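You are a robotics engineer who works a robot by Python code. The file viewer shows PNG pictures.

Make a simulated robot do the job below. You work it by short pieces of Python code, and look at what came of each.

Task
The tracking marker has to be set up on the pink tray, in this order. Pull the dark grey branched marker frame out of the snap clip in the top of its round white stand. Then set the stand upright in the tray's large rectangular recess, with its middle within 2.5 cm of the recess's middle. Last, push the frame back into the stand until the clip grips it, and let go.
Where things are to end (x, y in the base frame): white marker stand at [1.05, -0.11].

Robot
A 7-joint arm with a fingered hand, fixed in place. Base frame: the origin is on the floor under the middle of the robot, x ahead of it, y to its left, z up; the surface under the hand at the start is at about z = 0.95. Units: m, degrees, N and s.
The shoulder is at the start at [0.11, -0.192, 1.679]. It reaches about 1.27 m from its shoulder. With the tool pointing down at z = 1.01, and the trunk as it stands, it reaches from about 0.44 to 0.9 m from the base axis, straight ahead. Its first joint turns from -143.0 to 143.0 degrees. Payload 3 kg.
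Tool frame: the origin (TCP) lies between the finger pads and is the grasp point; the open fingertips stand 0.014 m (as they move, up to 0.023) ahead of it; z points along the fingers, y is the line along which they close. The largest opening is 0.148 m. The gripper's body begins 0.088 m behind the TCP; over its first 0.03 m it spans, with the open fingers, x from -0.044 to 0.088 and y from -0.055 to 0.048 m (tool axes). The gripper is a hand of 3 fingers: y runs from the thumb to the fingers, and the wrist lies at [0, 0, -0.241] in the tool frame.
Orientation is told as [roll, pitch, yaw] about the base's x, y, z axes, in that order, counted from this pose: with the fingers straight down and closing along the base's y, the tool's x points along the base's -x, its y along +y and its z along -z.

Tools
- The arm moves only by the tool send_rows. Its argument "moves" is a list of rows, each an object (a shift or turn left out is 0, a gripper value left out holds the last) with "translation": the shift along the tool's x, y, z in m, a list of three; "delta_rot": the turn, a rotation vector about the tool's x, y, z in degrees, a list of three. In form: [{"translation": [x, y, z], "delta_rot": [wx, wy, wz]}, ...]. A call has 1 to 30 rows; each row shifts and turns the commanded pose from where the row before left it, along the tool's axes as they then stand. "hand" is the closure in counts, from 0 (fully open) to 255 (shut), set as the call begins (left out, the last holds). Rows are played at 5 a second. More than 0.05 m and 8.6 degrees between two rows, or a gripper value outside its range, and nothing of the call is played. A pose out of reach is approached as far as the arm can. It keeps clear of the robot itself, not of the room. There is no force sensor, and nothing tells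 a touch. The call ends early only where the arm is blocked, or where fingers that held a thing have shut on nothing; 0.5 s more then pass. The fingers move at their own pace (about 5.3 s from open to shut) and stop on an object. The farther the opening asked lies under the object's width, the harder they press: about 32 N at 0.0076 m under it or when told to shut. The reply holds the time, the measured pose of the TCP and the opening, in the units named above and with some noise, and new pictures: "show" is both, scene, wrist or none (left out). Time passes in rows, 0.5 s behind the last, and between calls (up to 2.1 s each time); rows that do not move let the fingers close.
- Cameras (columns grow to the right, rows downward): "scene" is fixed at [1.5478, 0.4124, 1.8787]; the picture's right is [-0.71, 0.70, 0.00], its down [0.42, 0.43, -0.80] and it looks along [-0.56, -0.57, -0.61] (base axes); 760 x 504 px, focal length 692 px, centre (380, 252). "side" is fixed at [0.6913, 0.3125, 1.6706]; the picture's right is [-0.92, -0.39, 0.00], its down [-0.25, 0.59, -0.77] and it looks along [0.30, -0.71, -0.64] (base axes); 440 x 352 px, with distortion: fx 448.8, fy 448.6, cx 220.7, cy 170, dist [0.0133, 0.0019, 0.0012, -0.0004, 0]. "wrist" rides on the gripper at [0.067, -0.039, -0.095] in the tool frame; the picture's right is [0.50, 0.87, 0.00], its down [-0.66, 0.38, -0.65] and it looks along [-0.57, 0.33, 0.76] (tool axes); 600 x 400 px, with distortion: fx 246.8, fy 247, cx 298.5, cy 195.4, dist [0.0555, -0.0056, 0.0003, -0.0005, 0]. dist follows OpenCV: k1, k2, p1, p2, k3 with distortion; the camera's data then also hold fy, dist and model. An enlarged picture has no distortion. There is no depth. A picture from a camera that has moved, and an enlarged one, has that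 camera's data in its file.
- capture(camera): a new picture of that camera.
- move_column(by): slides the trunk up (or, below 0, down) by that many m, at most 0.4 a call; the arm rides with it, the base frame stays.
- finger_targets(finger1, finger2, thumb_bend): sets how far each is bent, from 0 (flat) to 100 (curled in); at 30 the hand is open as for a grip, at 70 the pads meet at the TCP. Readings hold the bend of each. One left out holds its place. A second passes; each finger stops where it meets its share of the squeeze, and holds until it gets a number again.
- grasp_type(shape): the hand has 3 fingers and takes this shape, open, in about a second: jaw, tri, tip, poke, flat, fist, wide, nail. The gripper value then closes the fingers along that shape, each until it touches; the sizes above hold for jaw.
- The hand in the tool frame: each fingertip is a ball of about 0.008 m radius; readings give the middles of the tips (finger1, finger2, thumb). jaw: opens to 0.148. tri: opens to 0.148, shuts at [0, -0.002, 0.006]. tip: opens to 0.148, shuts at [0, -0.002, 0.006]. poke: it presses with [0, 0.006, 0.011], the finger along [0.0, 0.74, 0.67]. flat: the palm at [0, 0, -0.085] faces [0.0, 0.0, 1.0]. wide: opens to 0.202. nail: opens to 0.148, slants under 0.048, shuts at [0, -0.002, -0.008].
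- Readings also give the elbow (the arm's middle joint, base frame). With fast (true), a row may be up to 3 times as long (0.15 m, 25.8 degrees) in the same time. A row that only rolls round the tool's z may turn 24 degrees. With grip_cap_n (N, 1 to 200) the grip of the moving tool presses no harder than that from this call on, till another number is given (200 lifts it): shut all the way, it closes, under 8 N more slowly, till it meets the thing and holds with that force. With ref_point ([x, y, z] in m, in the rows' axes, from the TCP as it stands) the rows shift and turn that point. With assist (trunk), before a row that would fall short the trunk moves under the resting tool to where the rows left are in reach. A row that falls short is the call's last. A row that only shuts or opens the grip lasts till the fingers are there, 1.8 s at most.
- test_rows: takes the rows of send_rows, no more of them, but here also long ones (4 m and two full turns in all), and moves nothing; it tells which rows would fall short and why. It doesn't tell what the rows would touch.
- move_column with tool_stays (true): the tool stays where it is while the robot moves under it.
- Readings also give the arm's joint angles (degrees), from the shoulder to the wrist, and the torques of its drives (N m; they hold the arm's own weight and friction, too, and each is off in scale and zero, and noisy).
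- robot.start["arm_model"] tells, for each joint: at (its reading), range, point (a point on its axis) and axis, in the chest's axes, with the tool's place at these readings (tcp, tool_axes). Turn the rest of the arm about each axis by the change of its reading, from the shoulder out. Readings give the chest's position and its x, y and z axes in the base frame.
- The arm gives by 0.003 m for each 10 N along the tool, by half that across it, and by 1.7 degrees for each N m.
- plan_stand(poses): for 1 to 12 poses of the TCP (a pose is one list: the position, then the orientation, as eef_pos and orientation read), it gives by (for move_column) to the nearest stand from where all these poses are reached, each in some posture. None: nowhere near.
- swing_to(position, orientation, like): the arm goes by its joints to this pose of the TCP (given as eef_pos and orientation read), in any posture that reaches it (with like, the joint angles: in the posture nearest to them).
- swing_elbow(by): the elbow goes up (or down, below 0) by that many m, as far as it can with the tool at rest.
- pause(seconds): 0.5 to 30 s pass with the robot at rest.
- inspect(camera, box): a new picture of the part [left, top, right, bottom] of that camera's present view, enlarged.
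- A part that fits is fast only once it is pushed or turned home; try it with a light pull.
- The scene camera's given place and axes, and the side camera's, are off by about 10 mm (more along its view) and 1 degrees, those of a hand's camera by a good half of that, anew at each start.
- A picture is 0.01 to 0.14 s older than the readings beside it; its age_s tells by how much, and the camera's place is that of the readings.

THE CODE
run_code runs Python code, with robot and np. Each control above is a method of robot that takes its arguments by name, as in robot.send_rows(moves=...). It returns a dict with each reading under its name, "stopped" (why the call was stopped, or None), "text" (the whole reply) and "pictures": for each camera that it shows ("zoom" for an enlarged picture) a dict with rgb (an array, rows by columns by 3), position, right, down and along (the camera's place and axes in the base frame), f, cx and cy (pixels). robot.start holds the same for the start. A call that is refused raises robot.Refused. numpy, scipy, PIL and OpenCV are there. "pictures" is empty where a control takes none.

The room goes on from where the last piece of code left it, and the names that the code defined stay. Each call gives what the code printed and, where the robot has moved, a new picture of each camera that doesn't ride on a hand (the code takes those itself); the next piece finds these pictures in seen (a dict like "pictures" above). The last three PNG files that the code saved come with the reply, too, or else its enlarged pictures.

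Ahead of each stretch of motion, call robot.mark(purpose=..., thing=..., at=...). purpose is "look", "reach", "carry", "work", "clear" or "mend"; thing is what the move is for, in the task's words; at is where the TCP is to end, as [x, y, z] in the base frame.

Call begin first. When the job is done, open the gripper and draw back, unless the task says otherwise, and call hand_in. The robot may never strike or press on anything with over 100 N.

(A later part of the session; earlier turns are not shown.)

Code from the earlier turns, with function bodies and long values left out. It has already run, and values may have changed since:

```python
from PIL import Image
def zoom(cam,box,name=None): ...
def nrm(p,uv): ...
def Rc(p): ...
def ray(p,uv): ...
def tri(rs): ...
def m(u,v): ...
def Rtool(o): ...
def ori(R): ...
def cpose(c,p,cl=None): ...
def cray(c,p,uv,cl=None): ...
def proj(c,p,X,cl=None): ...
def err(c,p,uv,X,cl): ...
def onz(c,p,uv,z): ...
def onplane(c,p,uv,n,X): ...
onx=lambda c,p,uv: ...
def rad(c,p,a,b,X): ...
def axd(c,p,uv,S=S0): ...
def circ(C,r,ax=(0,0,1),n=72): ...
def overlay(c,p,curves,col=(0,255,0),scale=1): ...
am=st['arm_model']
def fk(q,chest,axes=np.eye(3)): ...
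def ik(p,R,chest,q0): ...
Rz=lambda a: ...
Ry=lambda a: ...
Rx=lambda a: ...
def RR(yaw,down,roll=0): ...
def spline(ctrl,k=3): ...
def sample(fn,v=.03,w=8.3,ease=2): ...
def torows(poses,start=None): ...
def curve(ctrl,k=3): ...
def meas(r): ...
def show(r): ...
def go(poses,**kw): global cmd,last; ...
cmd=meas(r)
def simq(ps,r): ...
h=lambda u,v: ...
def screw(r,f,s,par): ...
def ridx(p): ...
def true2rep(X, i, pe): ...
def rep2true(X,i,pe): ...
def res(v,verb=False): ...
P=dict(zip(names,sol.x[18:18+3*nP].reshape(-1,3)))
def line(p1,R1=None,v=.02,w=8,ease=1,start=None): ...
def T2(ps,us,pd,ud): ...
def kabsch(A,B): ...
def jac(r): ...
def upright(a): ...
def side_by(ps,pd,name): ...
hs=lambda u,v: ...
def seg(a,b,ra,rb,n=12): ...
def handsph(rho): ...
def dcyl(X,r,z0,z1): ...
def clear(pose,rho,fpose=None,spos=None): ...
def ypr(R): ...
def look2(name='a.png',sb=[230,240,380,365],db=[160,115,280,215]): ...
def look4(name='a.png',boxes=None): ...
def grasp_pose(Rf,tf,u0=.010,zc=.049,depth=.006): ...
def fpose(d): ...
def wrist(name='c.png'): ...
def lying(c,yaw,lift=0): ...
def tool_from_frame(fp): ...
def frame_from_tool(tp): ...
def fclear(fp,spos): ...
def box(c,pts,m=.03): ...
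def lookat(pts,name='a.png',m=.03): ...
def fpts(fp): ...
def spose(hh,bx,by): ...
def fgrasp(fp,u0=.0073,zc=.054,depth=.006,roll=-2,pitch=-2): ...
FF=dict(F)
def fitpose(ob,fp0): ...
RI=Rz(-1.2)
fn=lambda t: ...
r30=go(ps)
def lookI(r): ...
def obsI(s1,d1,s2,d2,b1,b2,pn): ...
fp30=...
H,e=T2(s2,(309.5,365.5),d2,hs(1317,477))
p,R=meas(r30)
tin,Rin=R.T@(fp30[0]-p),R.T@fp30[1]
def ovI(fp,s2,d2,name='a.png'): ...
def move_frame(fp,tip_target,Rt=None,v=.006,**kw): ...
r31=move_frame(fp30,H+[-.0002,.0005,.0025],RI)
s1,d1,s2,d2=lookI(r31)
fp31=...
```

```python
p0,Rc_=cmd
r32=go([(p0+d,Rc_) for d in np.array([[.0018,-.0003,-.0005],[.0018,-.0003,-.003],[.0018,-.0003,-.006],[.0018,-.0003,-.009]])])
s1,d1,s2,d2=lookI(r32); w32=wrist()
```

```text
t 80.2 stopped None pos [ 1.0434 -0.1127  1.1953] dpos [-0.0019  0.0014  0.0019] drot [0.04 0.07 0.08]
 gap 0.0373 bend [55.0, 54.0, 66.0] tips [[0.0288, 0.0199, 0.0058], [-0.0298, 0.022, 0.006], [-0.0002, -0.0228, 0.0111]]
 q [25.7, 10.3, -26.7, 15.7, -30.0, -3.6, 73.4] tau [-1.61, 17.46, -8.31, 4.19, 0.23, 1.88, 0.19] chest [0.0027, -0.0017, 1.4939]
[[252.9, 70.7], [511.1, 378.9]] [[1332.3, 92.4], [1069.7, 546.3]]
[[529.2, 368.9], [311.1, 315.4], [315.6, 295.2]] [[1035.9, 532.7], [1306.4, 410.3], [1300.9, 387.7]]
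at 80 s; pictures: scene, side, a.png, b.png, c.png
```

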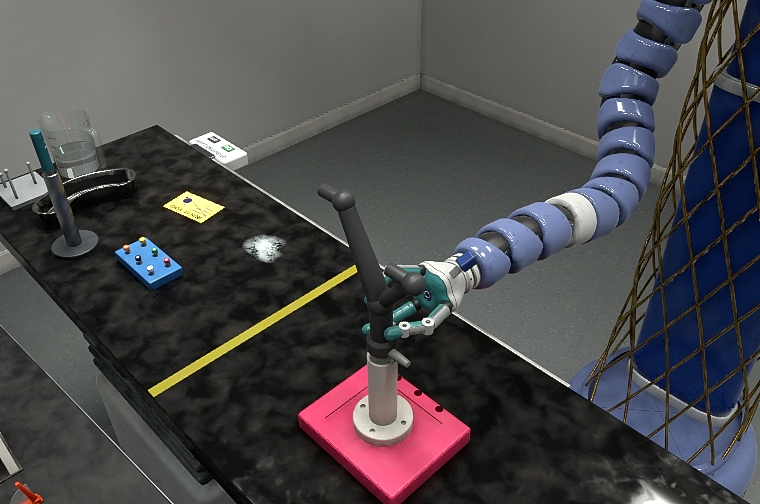

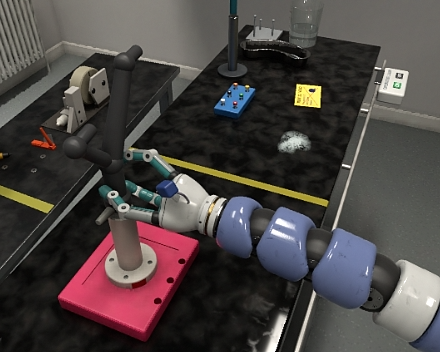

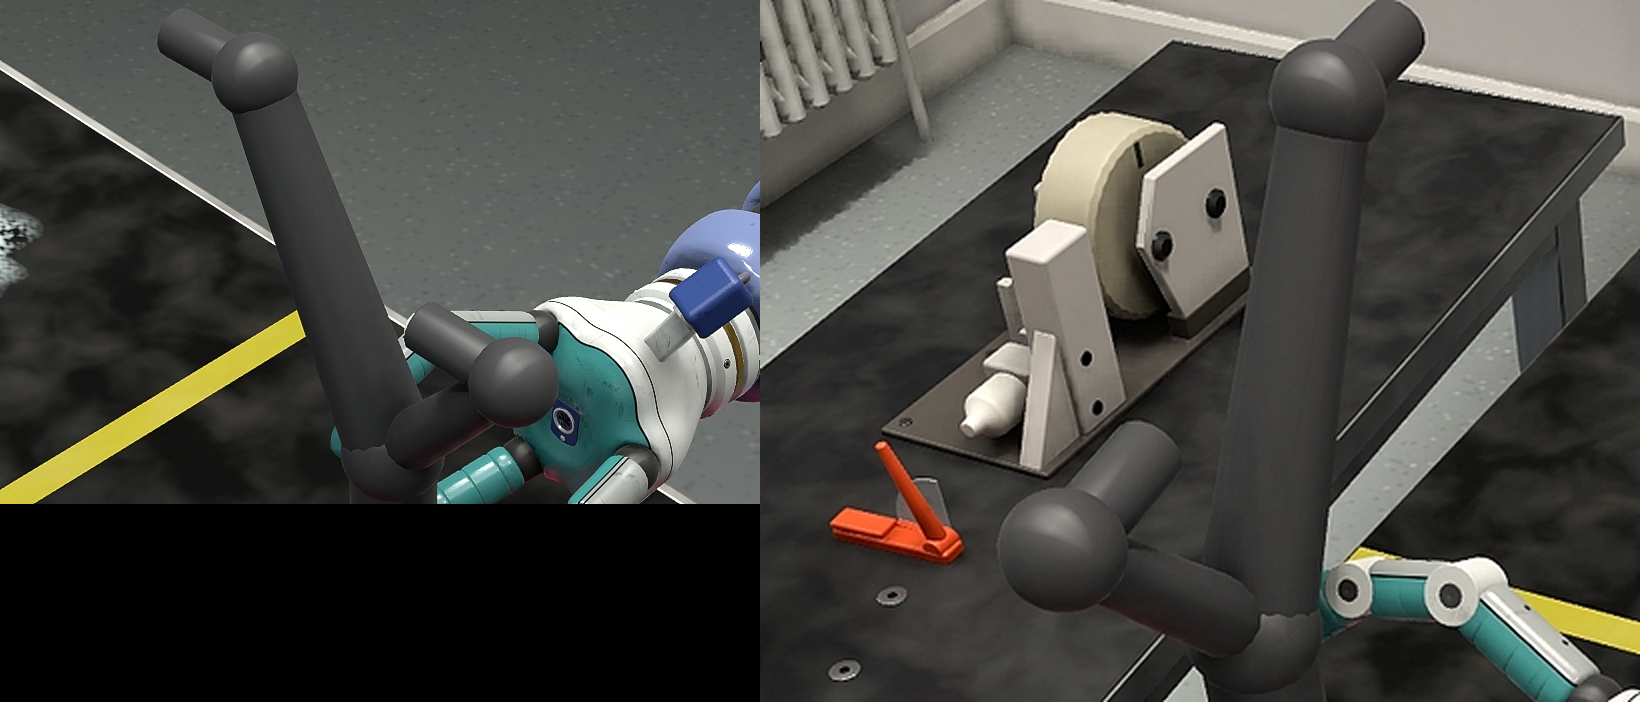

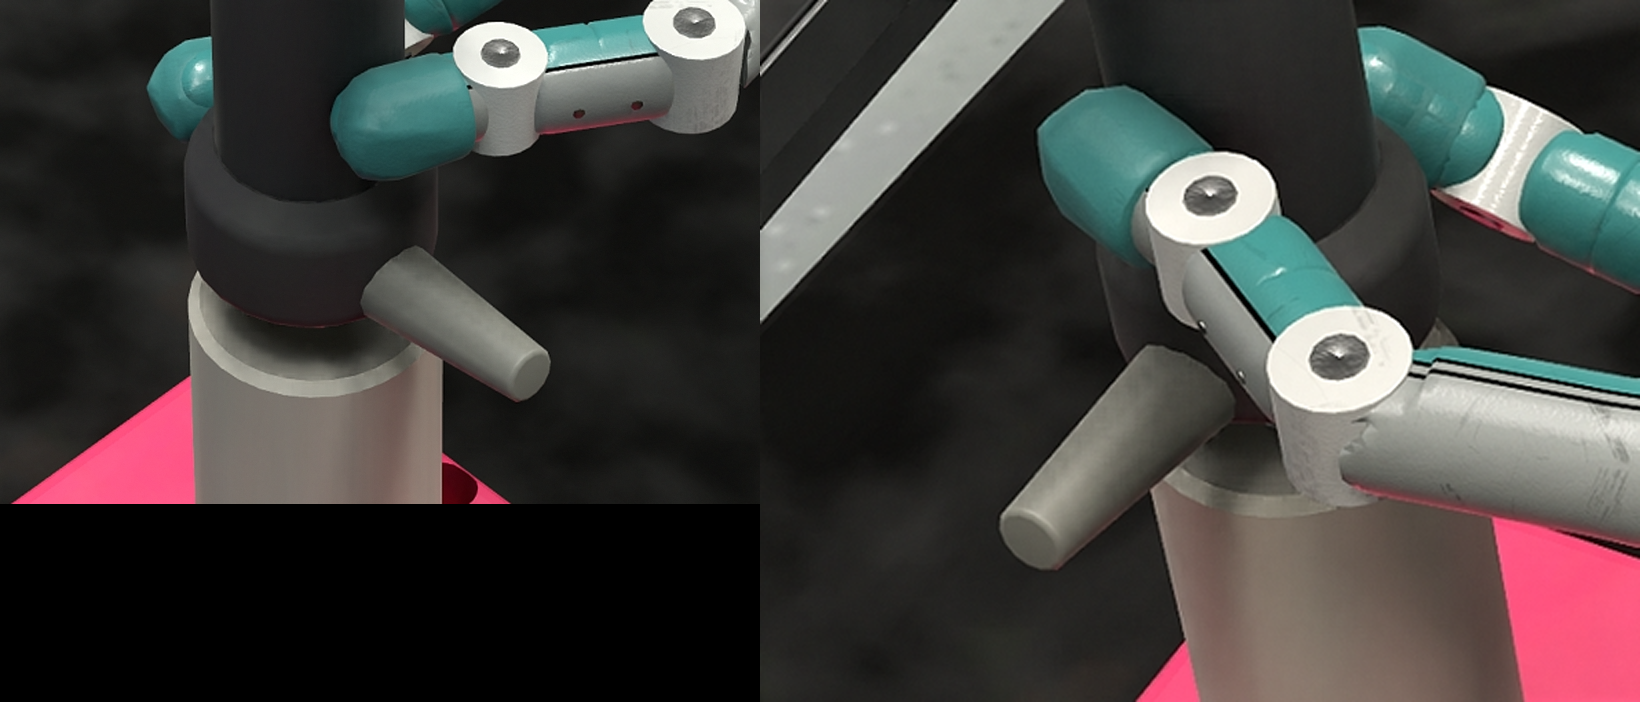

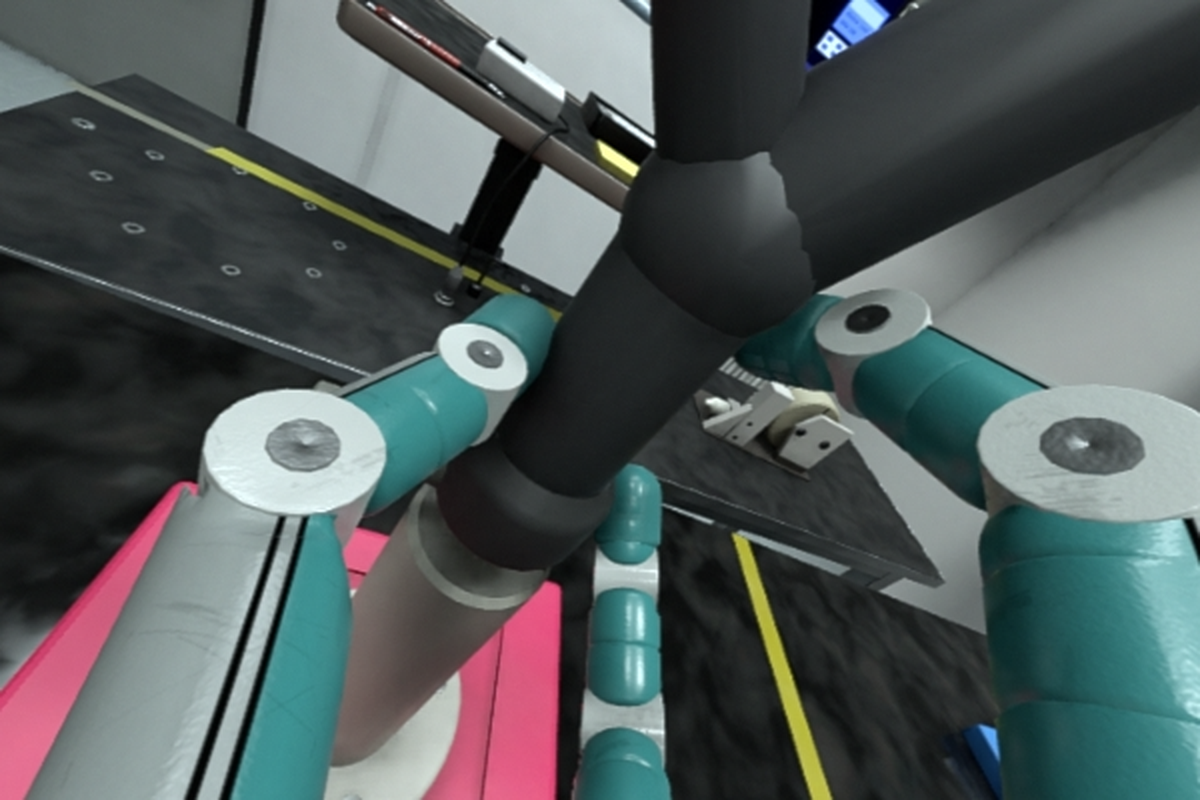

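```python
fp32=fitpose(obsI(s1,d1,s2,d2,[(255,74),(1327,96)],[(513.5,382),(1063,549)],[(531,375),(1029,539)]),frame_from_tool(meas(r32)))
d=fp32[0]-H; print('origin-hole',d)
assert np.hypot(*d[:2])<.0015 and .003<d[2]<.009
r33=go(line(cmd[0]+[-d[0]*.5,-d[1]*.5,-d[2]-.006],v=.0025))
s1,d1,s2,d2=lookI(r32); w33=wrist()
wq=np.linalg.norm(am['axis'],axis=1)
def force(r,ref):
    J=jac(r)[:,:3]*wq[:,None]; dt=np.array(r['joint torques'])-ref['joint torques']; W=1/np.array([.6,1.2,1,1,.25,.3,.2]); return -np.linalg.lstsq(J*W[:,None],dt*W,rcond=None)[0]
print('force on hand',force(r33,r32))
```

```text
res [-0.1 -0.3  0.  -0.3 -0.2  0.2  0.2  0.3  0.2  0.1 -0.2  0.1] origin [ 1.0509 -0.1085  1.145 ] axis [-0.0015 -0.0032  1.    ] ypr [-1.51 -0.08  0.19]
origin-hole [0.0008 0.0004 0.0075]
t 82.0 stopped None pos [ 1.0428 -0.1122  1.1871] dpos [-0.0021  0.0021  0.0072] drot [ 0.12 -0.36  0.09]
 gap 0.0374 bend [55.0, 55.0, 66.0] tips [[0.0296, 0.0201, 0.0061], [-0.0275, 0.0231, 0.0062], [0.0002, -0.0238, 0.011]]
 q [26.1, 10.2, -26.4, 15.4, -29.2, -3.0, 73.3] tau [-0.65, -10.25, 0.97, -14.37, -0.08, -9.69, -0.03] chest [0.0025, -0.0011, 1.4945]
[[252.9, 70.7], [511.1, 378.9]] [[1332.3, 92.4], [1069.7, 546.3]]
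[[529.2, 368.9], [311.1, 315.4], [315.6, 295.2]] [[1035.9, 532.7], [1306.4, 410.3], [1300.9, 387.7]]
force on hand [-3.3827 -0.3313 15.4467]
at 82 s; pictures: scene, side, a.png, b.png, c.png
```

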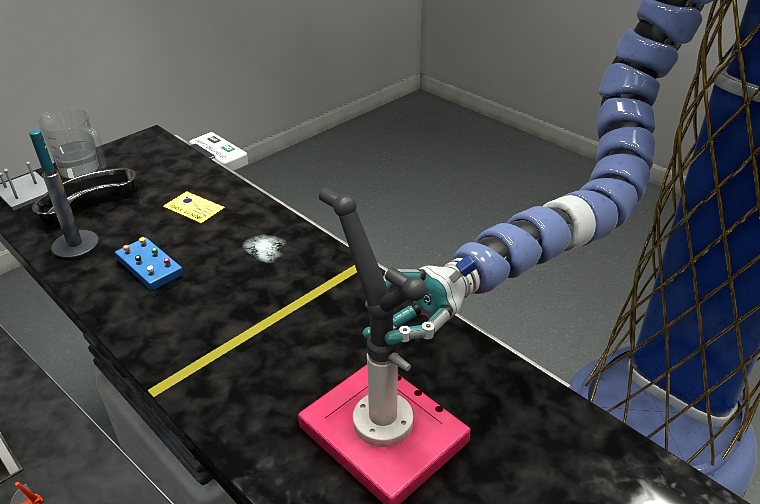

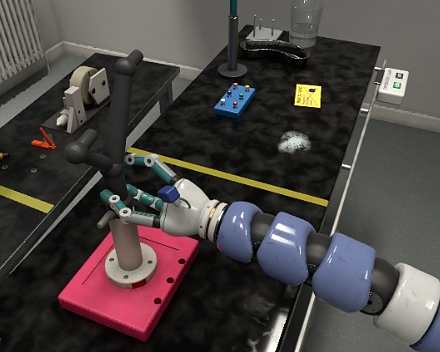

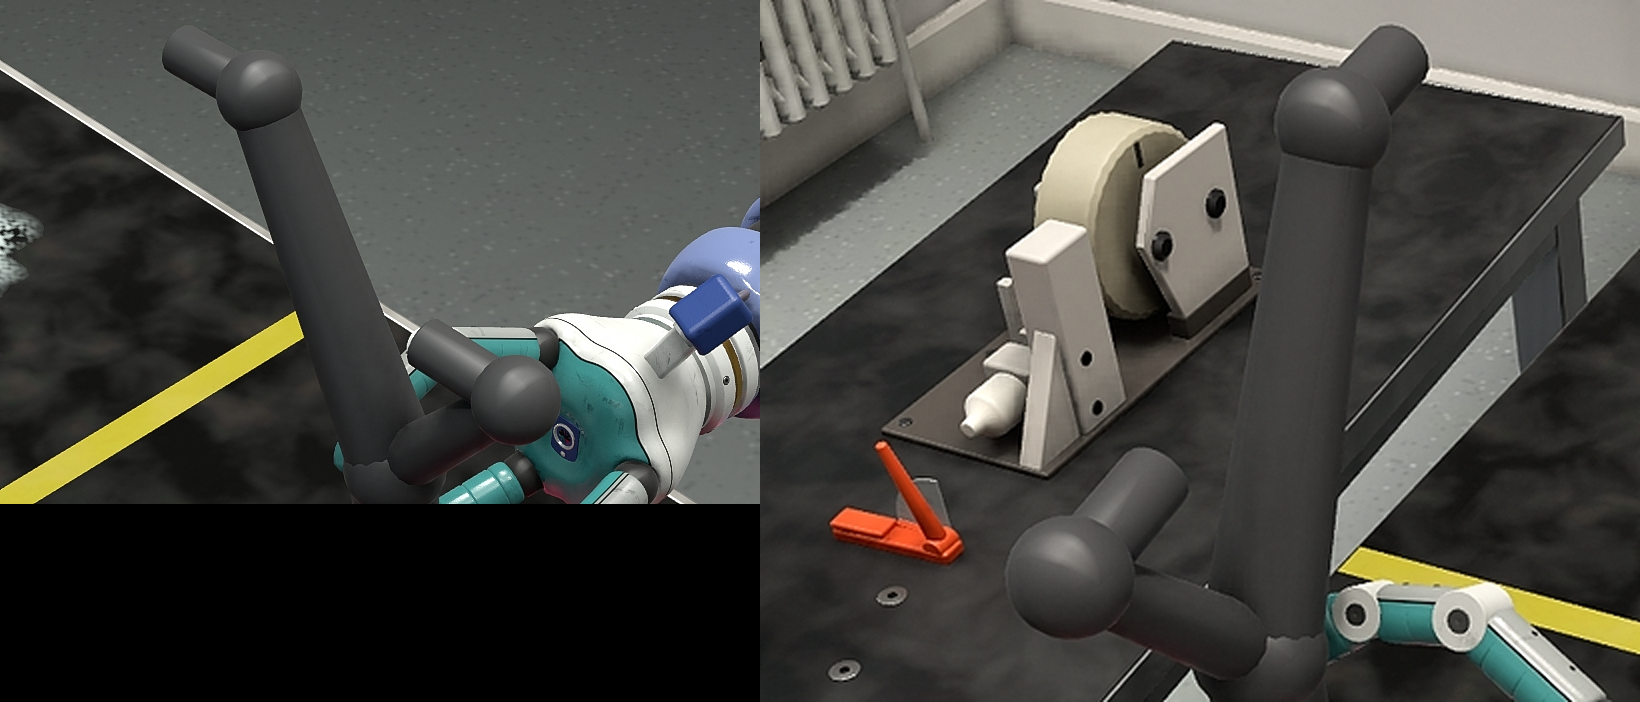

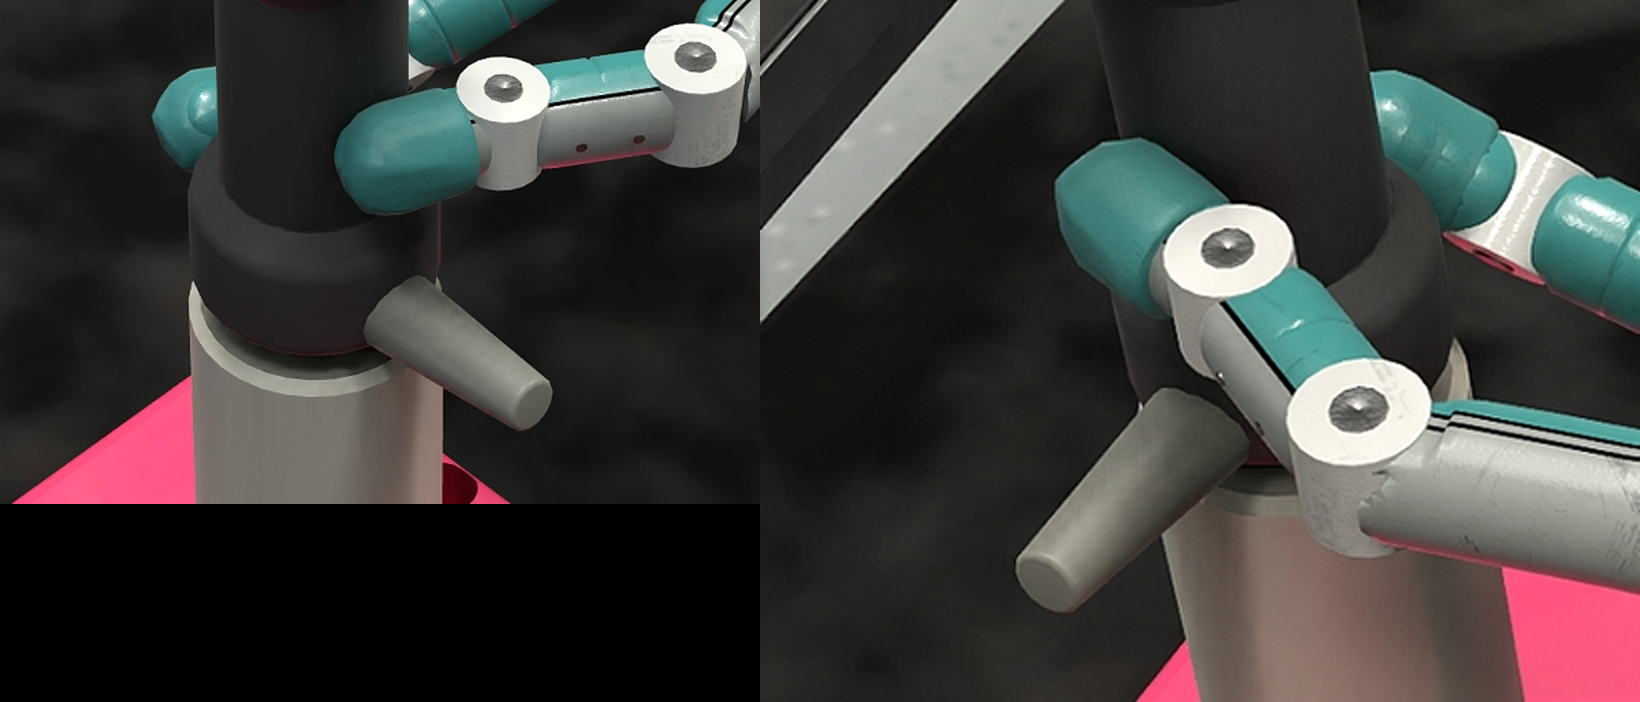

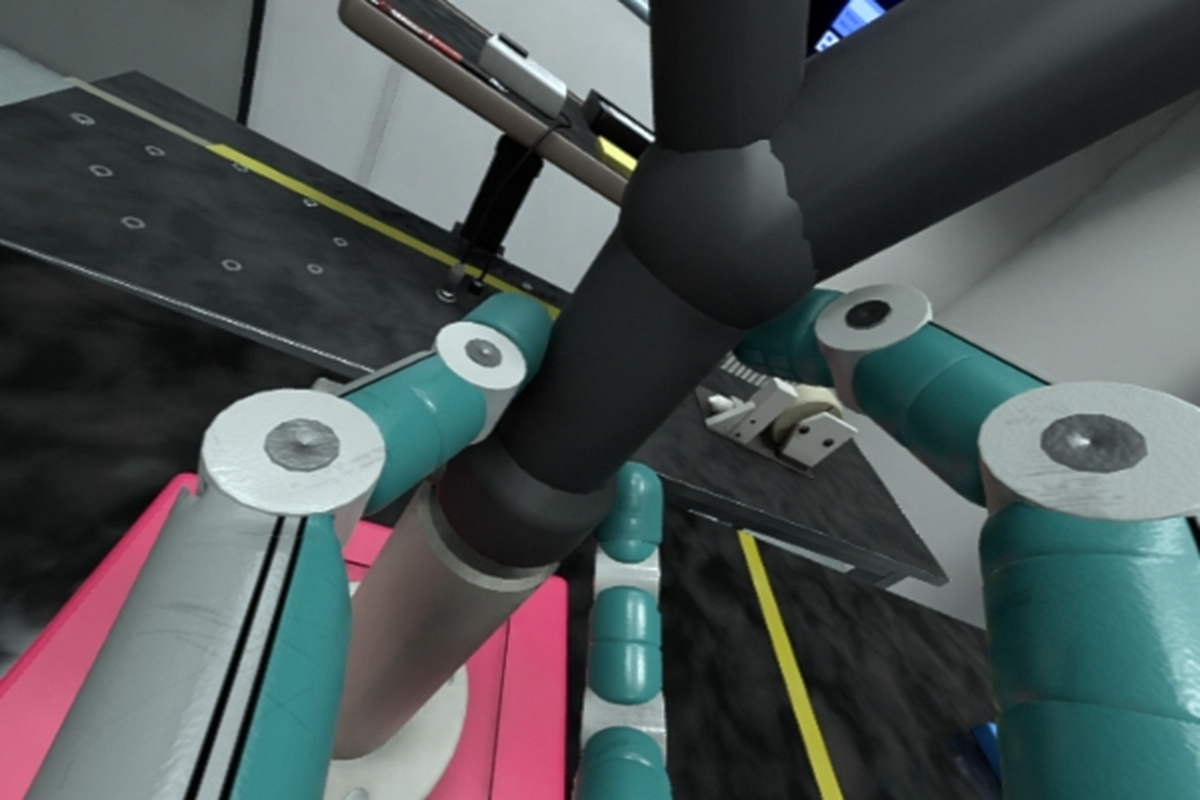

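```python
fp33=fitpose(obsI(s1,d1,s2,d2,[(259,91.5),(1333,123)],[(515.5,400),(1070,577)],[(533,404.5),(1044,582)]),fp32)
print('origin-hole',fp33[0]-H)
sb0,db0=lookat([H+[0,.05,.015],H-[0,0,.15]],'c.png',m=.05)
r34=go(line(cmd[0]+[0,0,-.0035],v=.0025)); print('force on hand',force(r34,r32))
robot.mark(purpose='work',thing='dark grey branched marker frame',at=(cmd[0]+[0,0,.014]).tolist())
r35=go(line(cmd[0]+[0,0,.014],v=.004)); print('force on hand',force(r35,r32))
s1,d1,s2,d2=lookI(r32)
sb1,db1=lookat([H+[0,.05,.015],H-[0,0,.15]],'c.png',m=.05)
Image.fromarray(np.hstack([sb0['rgb'][:,200:560],sb1['rgb'][:,200:560]])).resize((1440,1008),Image.LANCZOS).save('a.png')
```

```text
res [ 0.1 -0.3 -0.1 -0.3 -0.3  0.2  0.3  0.1  0.2  0.2 -0.1  0.2] origin [ 1.0501 -0.1086  1.1373] axis [-0.001   0.0007  1.    ] ypr [-1.7  -0.06 -0.04]
origin-hole [-0.      0.0002 -0.0002]
t 82.9 stopped None pos [ 1.0419 -0.1131  1.1859] dpos [-0.003   0.0012  0.0095] drot [ 0.33 -0.6  -0.  ]
 gap 0.0375 bend [55.0, 55.0, 66.0] tips [[0.0295, 0.0187, 0.006], [-0.0274, 0.0229, 0.0061], [0.0002, -0.0238, 0.011]]
 q [26.3, 10.2, -26.4, 15.2, -29.3, -2.7, 73.8] tau [-1.88, -26.31, 5.63, -26.22, -0.21, -16.74, -0.04] chest [-0.0, -0.0011, 1.4959]
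force on hand [-5.8843 -1.8511 24.447 ]
t 84.3 stopped None pos [ 1.0424 -0.112   1.1913] dpos [-0.0025  0.0023  0.0009] drot [ 0.03  0.21 -0.02]
 gap 0.037 bend [56.0, 55.0, 66.0] tips [[0.0296, 0.019, 0.0059], [-0.0289, 0.0228, 0.0058], [0.0002, -0.0238, 0.011]]
 q [25.8, 10.2, -26.7, 15.7, -28.7, -3.6, 72.0] tau [-2.35, 24.86, -11.64, 10.48, 0.17, 5.38, 0.21] chest [0.0026, -0.0017, 1.4939]
force on hand [ 2.2313  0.126  -4.8218]
[[252.9, 70.7], [511.1, 378.9]] [[1332.3, 92.4], [1069.7, 546.3]]
[[529.2, 368.9], [311.1, 315.4], [315.6, 295.2]] [[1035.9, 532.7], [1306.4, 410.3], [1300.9, 387.7]]
at 84 s; pictures: scene, side, b.png, c.png, a.png
```

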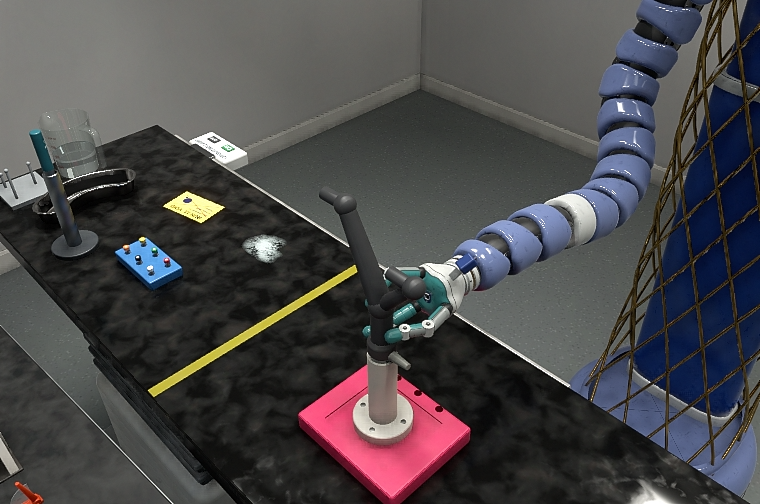

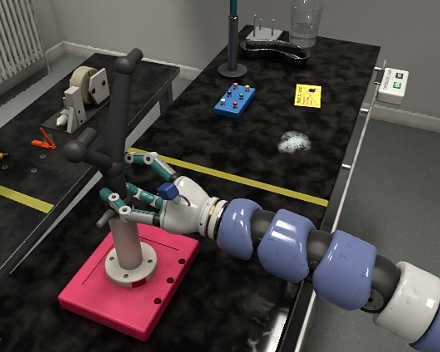

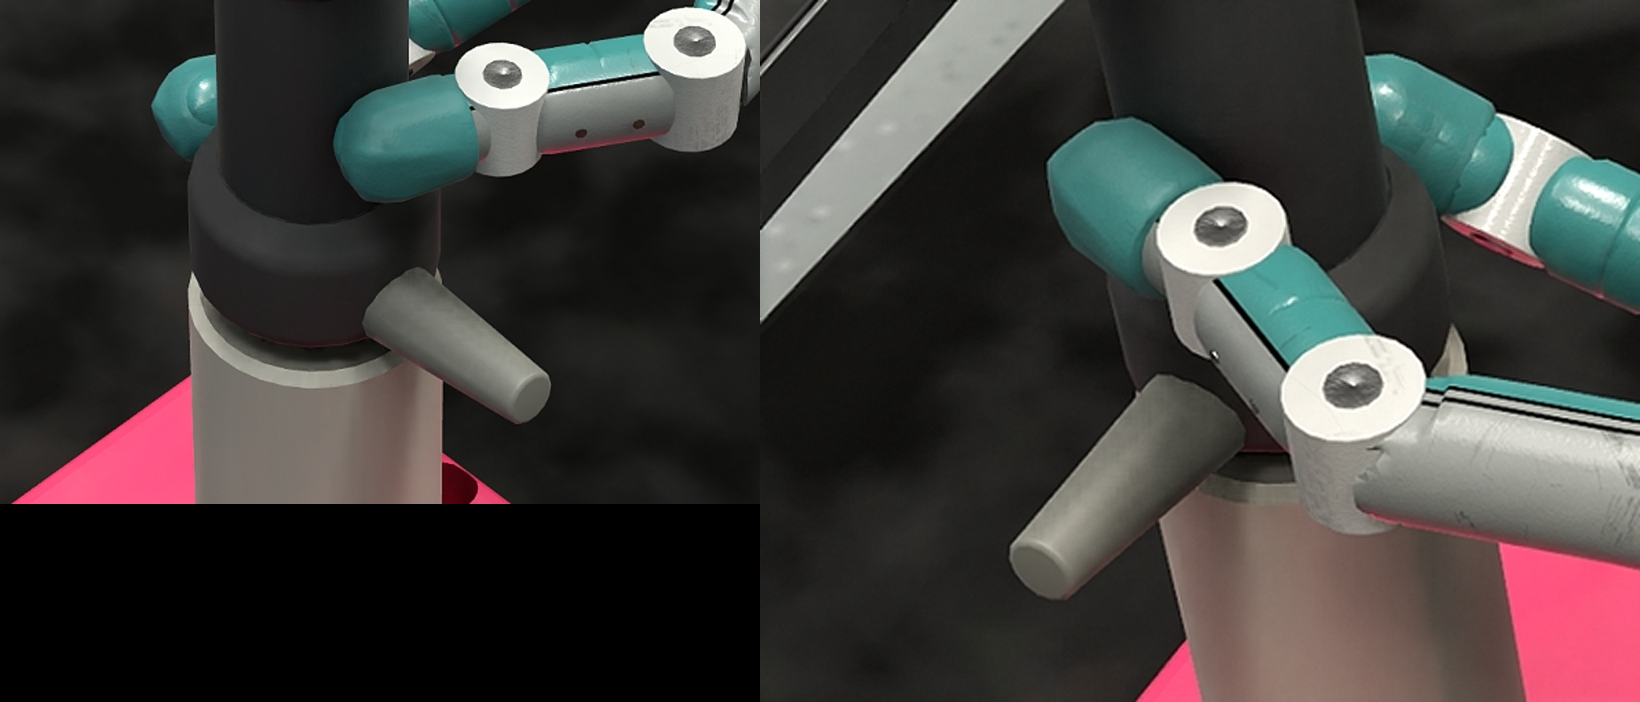

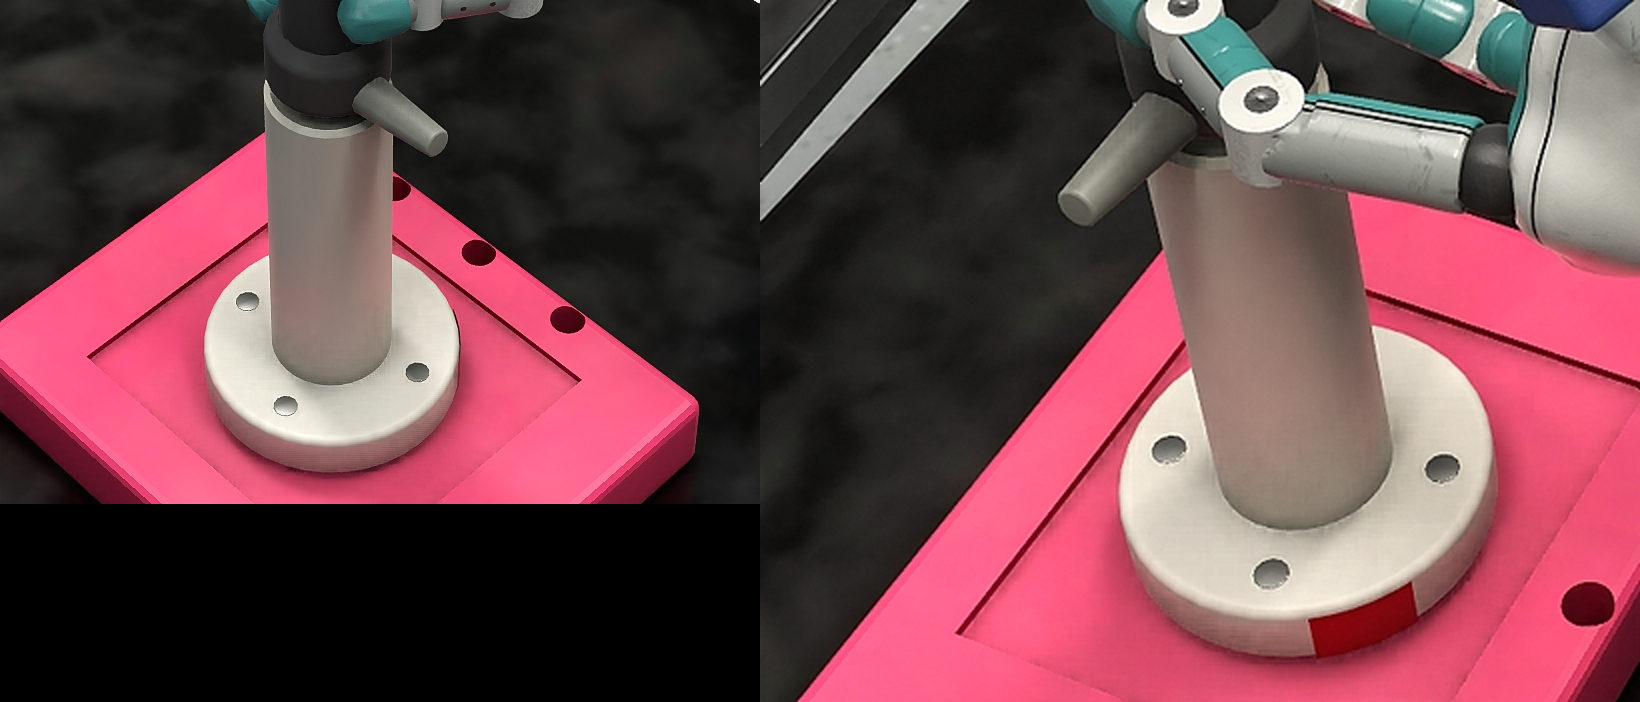

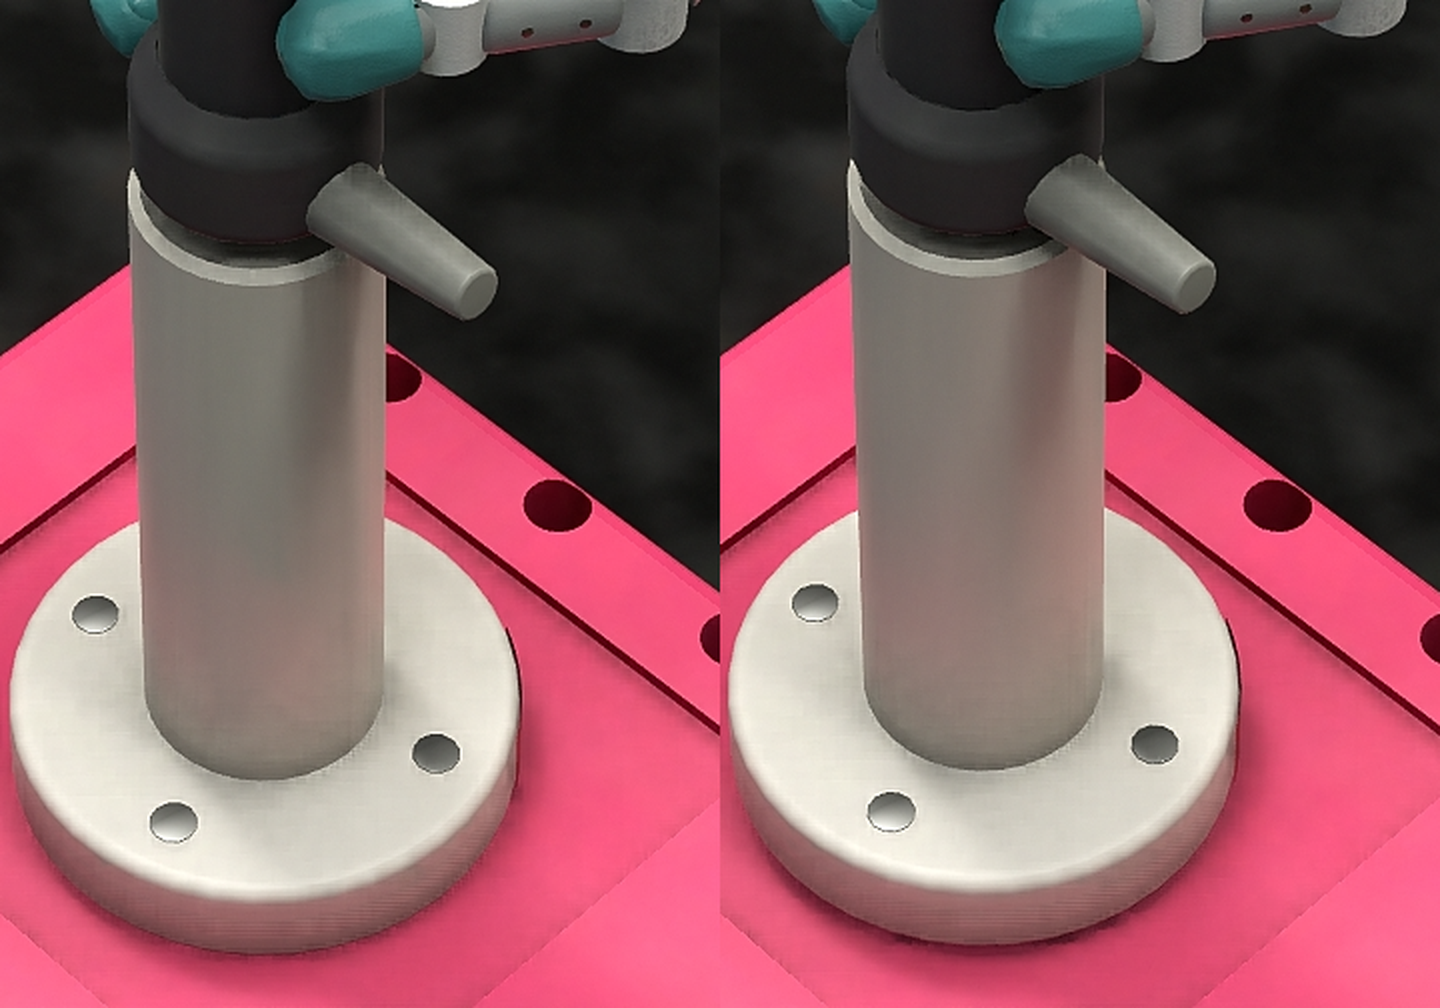

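```python
robot.mark(purpose='work',thing='dark grey branched marker frame',at=(cmd[0]+[0,0,-.0045]).tolist())
r36=go(line(cmd[0]+[0,0,-.0045],v=.003)); f=force(r36,r32); print('force on hand',f)
fpE=(H,Rz(-1.7)); p,R=meas(r36)
for dy in (0,.004,.007):
    print(dy,[clear((p+[0,-dy,0],R),rho,fpE,H)[0] for rho in (.040,.05,.06,.07)])
```

```text
t 85.2 stopped None pos [ 1.043  -0.1128  1.1888] dpos [-0.0019  0.0015  0.0029] drot [-0.   -0.02  0.08]
 gap 0.0368 bend [56.0, 55.0, 66.0] tips [[0.0296, 0.019, 0.0059], [-0.0289, 0.0228, 0.0058], [0.0002, -0.0238, 0.011]]
 q [25.9, 10.1, -26.6, 15.6, -28.9, -3.3, 72.4] tau [-2.02, 20.76, -9.33, 7.42, 0.29, 3.53, 0.14] chest [0.0025, -0.0017, 1.494]
force on hand [ 1.1895  0.1748 -2.2327]
0 [[-5, -6, 10, 61], [-2, 0, 20, 61], [-1, 5, 20, 61], [-1, 13, 23, 61]]
0.004 [[-1, -2, 6, 61], [2, 4, 16, 61], [2, 9, 20, 61], [3, 17, 21, 61]]
0.007 [[2, 1, 3, 62], [5, 7, 13, 62], [5, 12, 20, 62], [5, 19, 21, 62]]
at 85 s; pictures: scene, side
```

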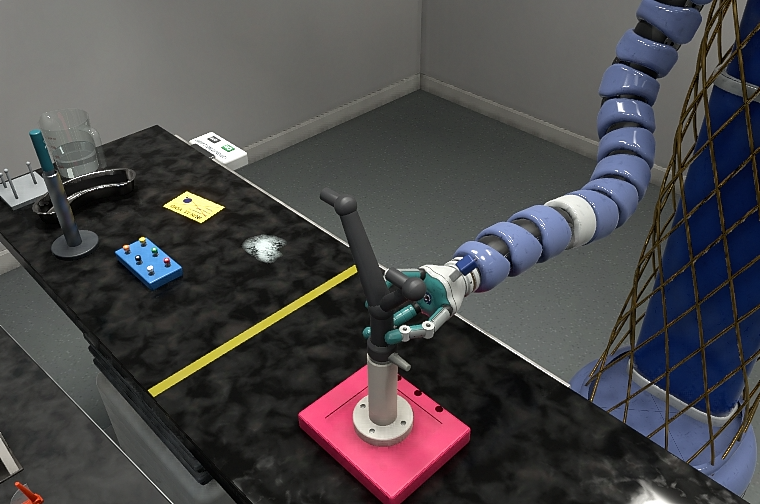

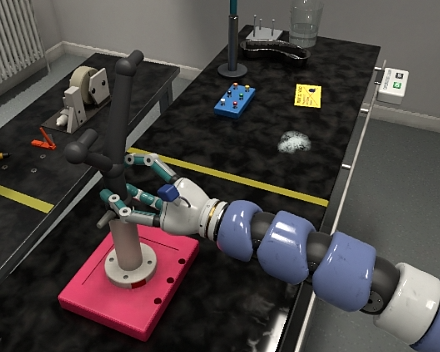

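```python
p0,Rc_=cmd
robot.mark(purpose='clear',thing='dark grey branched marker frame',at=[.92,-.128,1.21])
r37=go([(p0+d,Rc_) for d in np.array([[0,-.003,-.0007],[0,-.006,-.001],[0,-.008,-.001]])],hand=95)
s37,d37=lookat([H+[0,.06,.12],H+[0,-.06,.12],H-[0,0,.15]],'a.png',m=.04); w37=wrist()
print(clear(meas(r37),.054,fpE,H))
```

```text
t 86.3 stopped None pos [ 1.0437 -0.1217  1.1871] dpos [-0.0012  0.0006  0.0022] drot [ 0.09  0.16 -0.02]
 gap 0.1005 bend [42.0, 41.0, 45.0] tips [[0.0515, 0.03, 0.0059], [-0.0531, 0.0307, 0.006], [-0.0002, -0.0576, 0.0052]]
 q [25.4, 10.2, -25.8, 15.9, -24.1, -3.6, 68.9] tau [-1.4, 14.94, -7.6, 2.85, 0.12, 0.74, 0.2] chest [0.0035, -0.0018, 1.4946]
[[7, 11, 15, 61], [90, 11, 43, 68]]
at 87 s; pictures: scene, side, a.png, c.png
```

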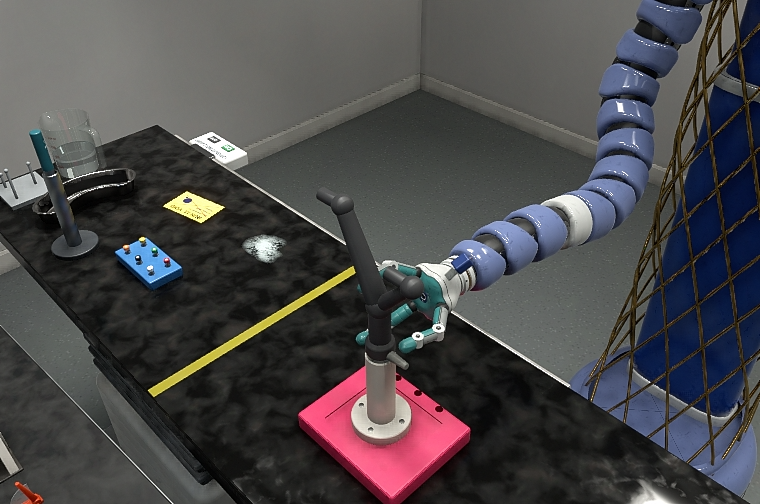

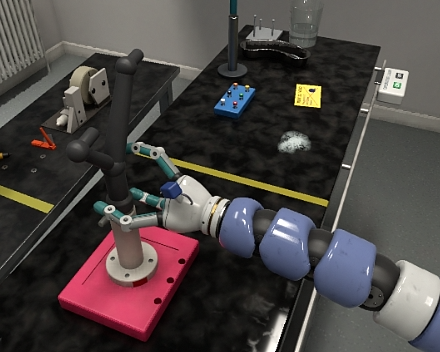

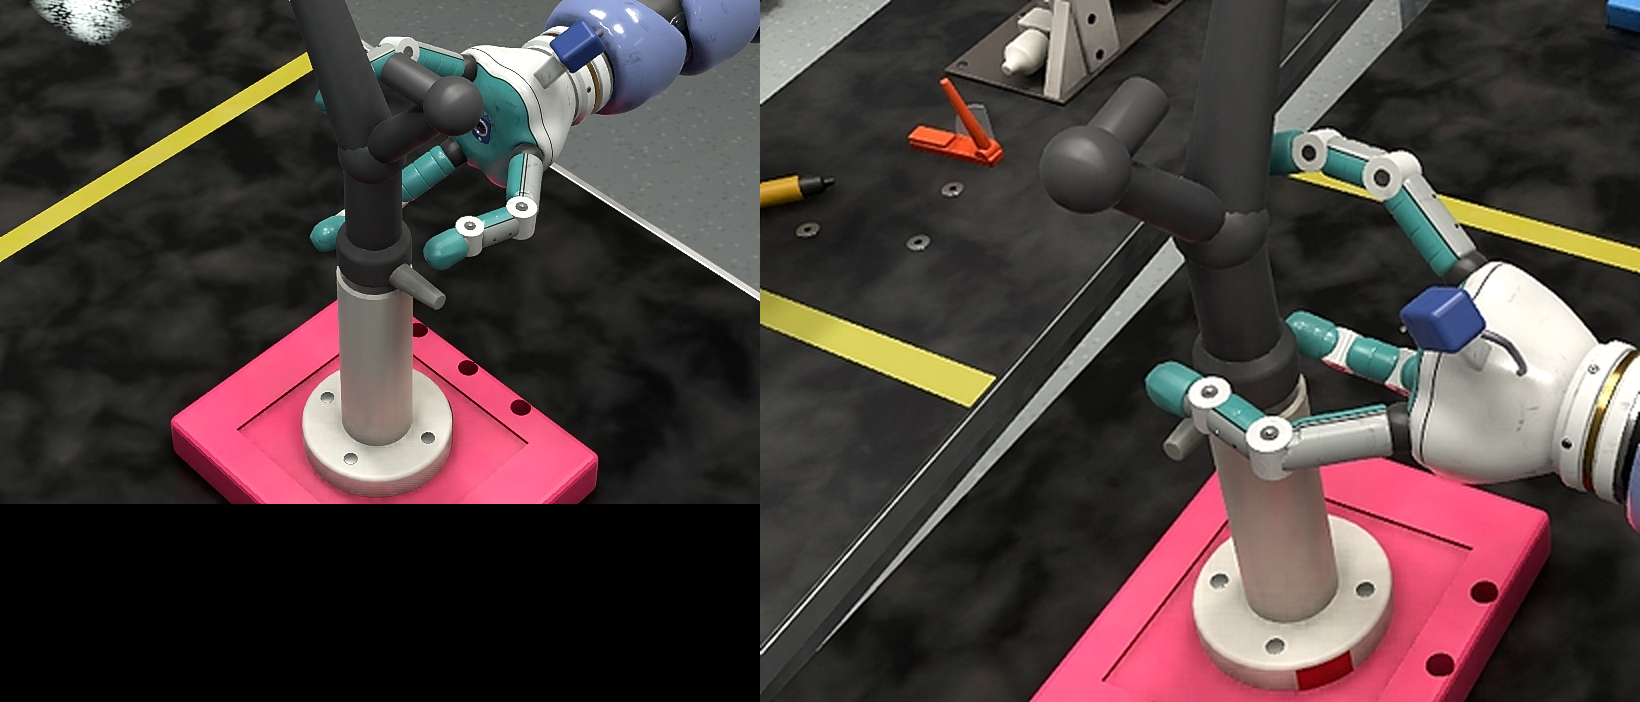

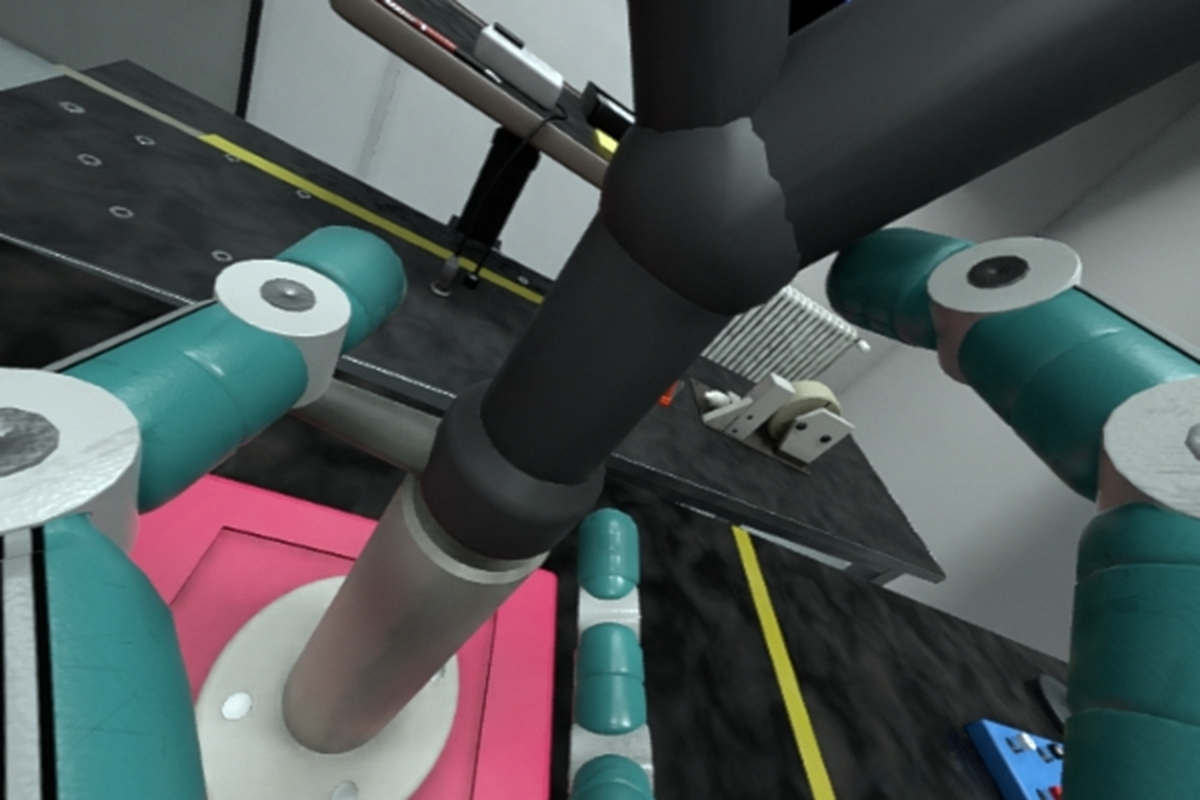

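```python
bx,_=T2(s37,(350.5,458.5),d37,hs(1218,580)); by,_=T2(s37,(428,438),d37,hs(1275,646)); print(bx,by)
H2=H+np.r_[((bx+by)/2-(np.array([1.0844,-.0971,0])+[1.0389,-.0745,0])/2)[:2],0]; print(H2)
p0,Rc_=cmd
spl=spline([p0,p0+[-.015,-.007,-.001],p0+[-.07,-.008,0],p0+[-.13,-.008,.025]])
ps=sample(lambda t:(spl(t),Rc_),v=.025,ease=2)
print([min(clear((q[0]+[-.001,.001,.002],q[1]),.06,(H2,Rz(-1.7)),H2)[0]) for q in ps])
t=robot.test_rows(moves=torows(ps))['text']; assert 'every row' in t,t
robot.mark(purpose='clear',thing='dark grey branched marker frame',at=ps[-1][0].tolist())
r38=go(ps,hand=40)
fpE=(H2,Rz(-1.7)); pts=fpts(fpE)
s1,d1=lookat(pts[:2]+[H2+[0,0,.1]],'a.png',m=.03); s2,d2=lookat([pts[2],H2,H2+[0,-.02,0],H2+[0,0,.03]],'b.png',m=.025)
s3,d3=lookat([H2-[0,0,.1],P['A'],P['B'],P['C'],P['D'],P['h1']],'c.png',m=.02)
for c,p_ in (('scene',s3),): print(proj(c,p_,np.array([P[k] for k in ['B','D','h2','h3']])))
```

```text
[ 1.0848 -0.1002  1.0046] [ 1.039  -0.078   1.0039]
[ 1.0503 -0.1122  1.1375]
[8, 16, 33, 50, 69, 88, 101, 107]
t 88.7 stopped None pos [ 0.9146 -0.1285  1.2115] dpos [-0.0003  0.0018  0.0016] drot [0.03 0.21 0.18]
 gap 0.1227 bend [36.0, 37.0, 37.0] tips [[0.0604, 0.0349, 0.0054], [-0.0604, 0.0346, 0.0064], [-0.0004, -0.0699, 0.006]]
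 q [6.0, 5.0, -21.3, 27.3, -8.7, -10.9, 54.1] tau [-2.12, 13.79, -3.61, 2.09, 0.55, 0.54, 0.12] chest [0.0033, -0.0003, 1.4946]
[[630.5025 251.5097]
 [133.9884 228.3553]
 [528.1205 123.3268]
 [617.396  190.9787]]
at 89 s; pictures: scene, side, a.png, b.png, c.png
```

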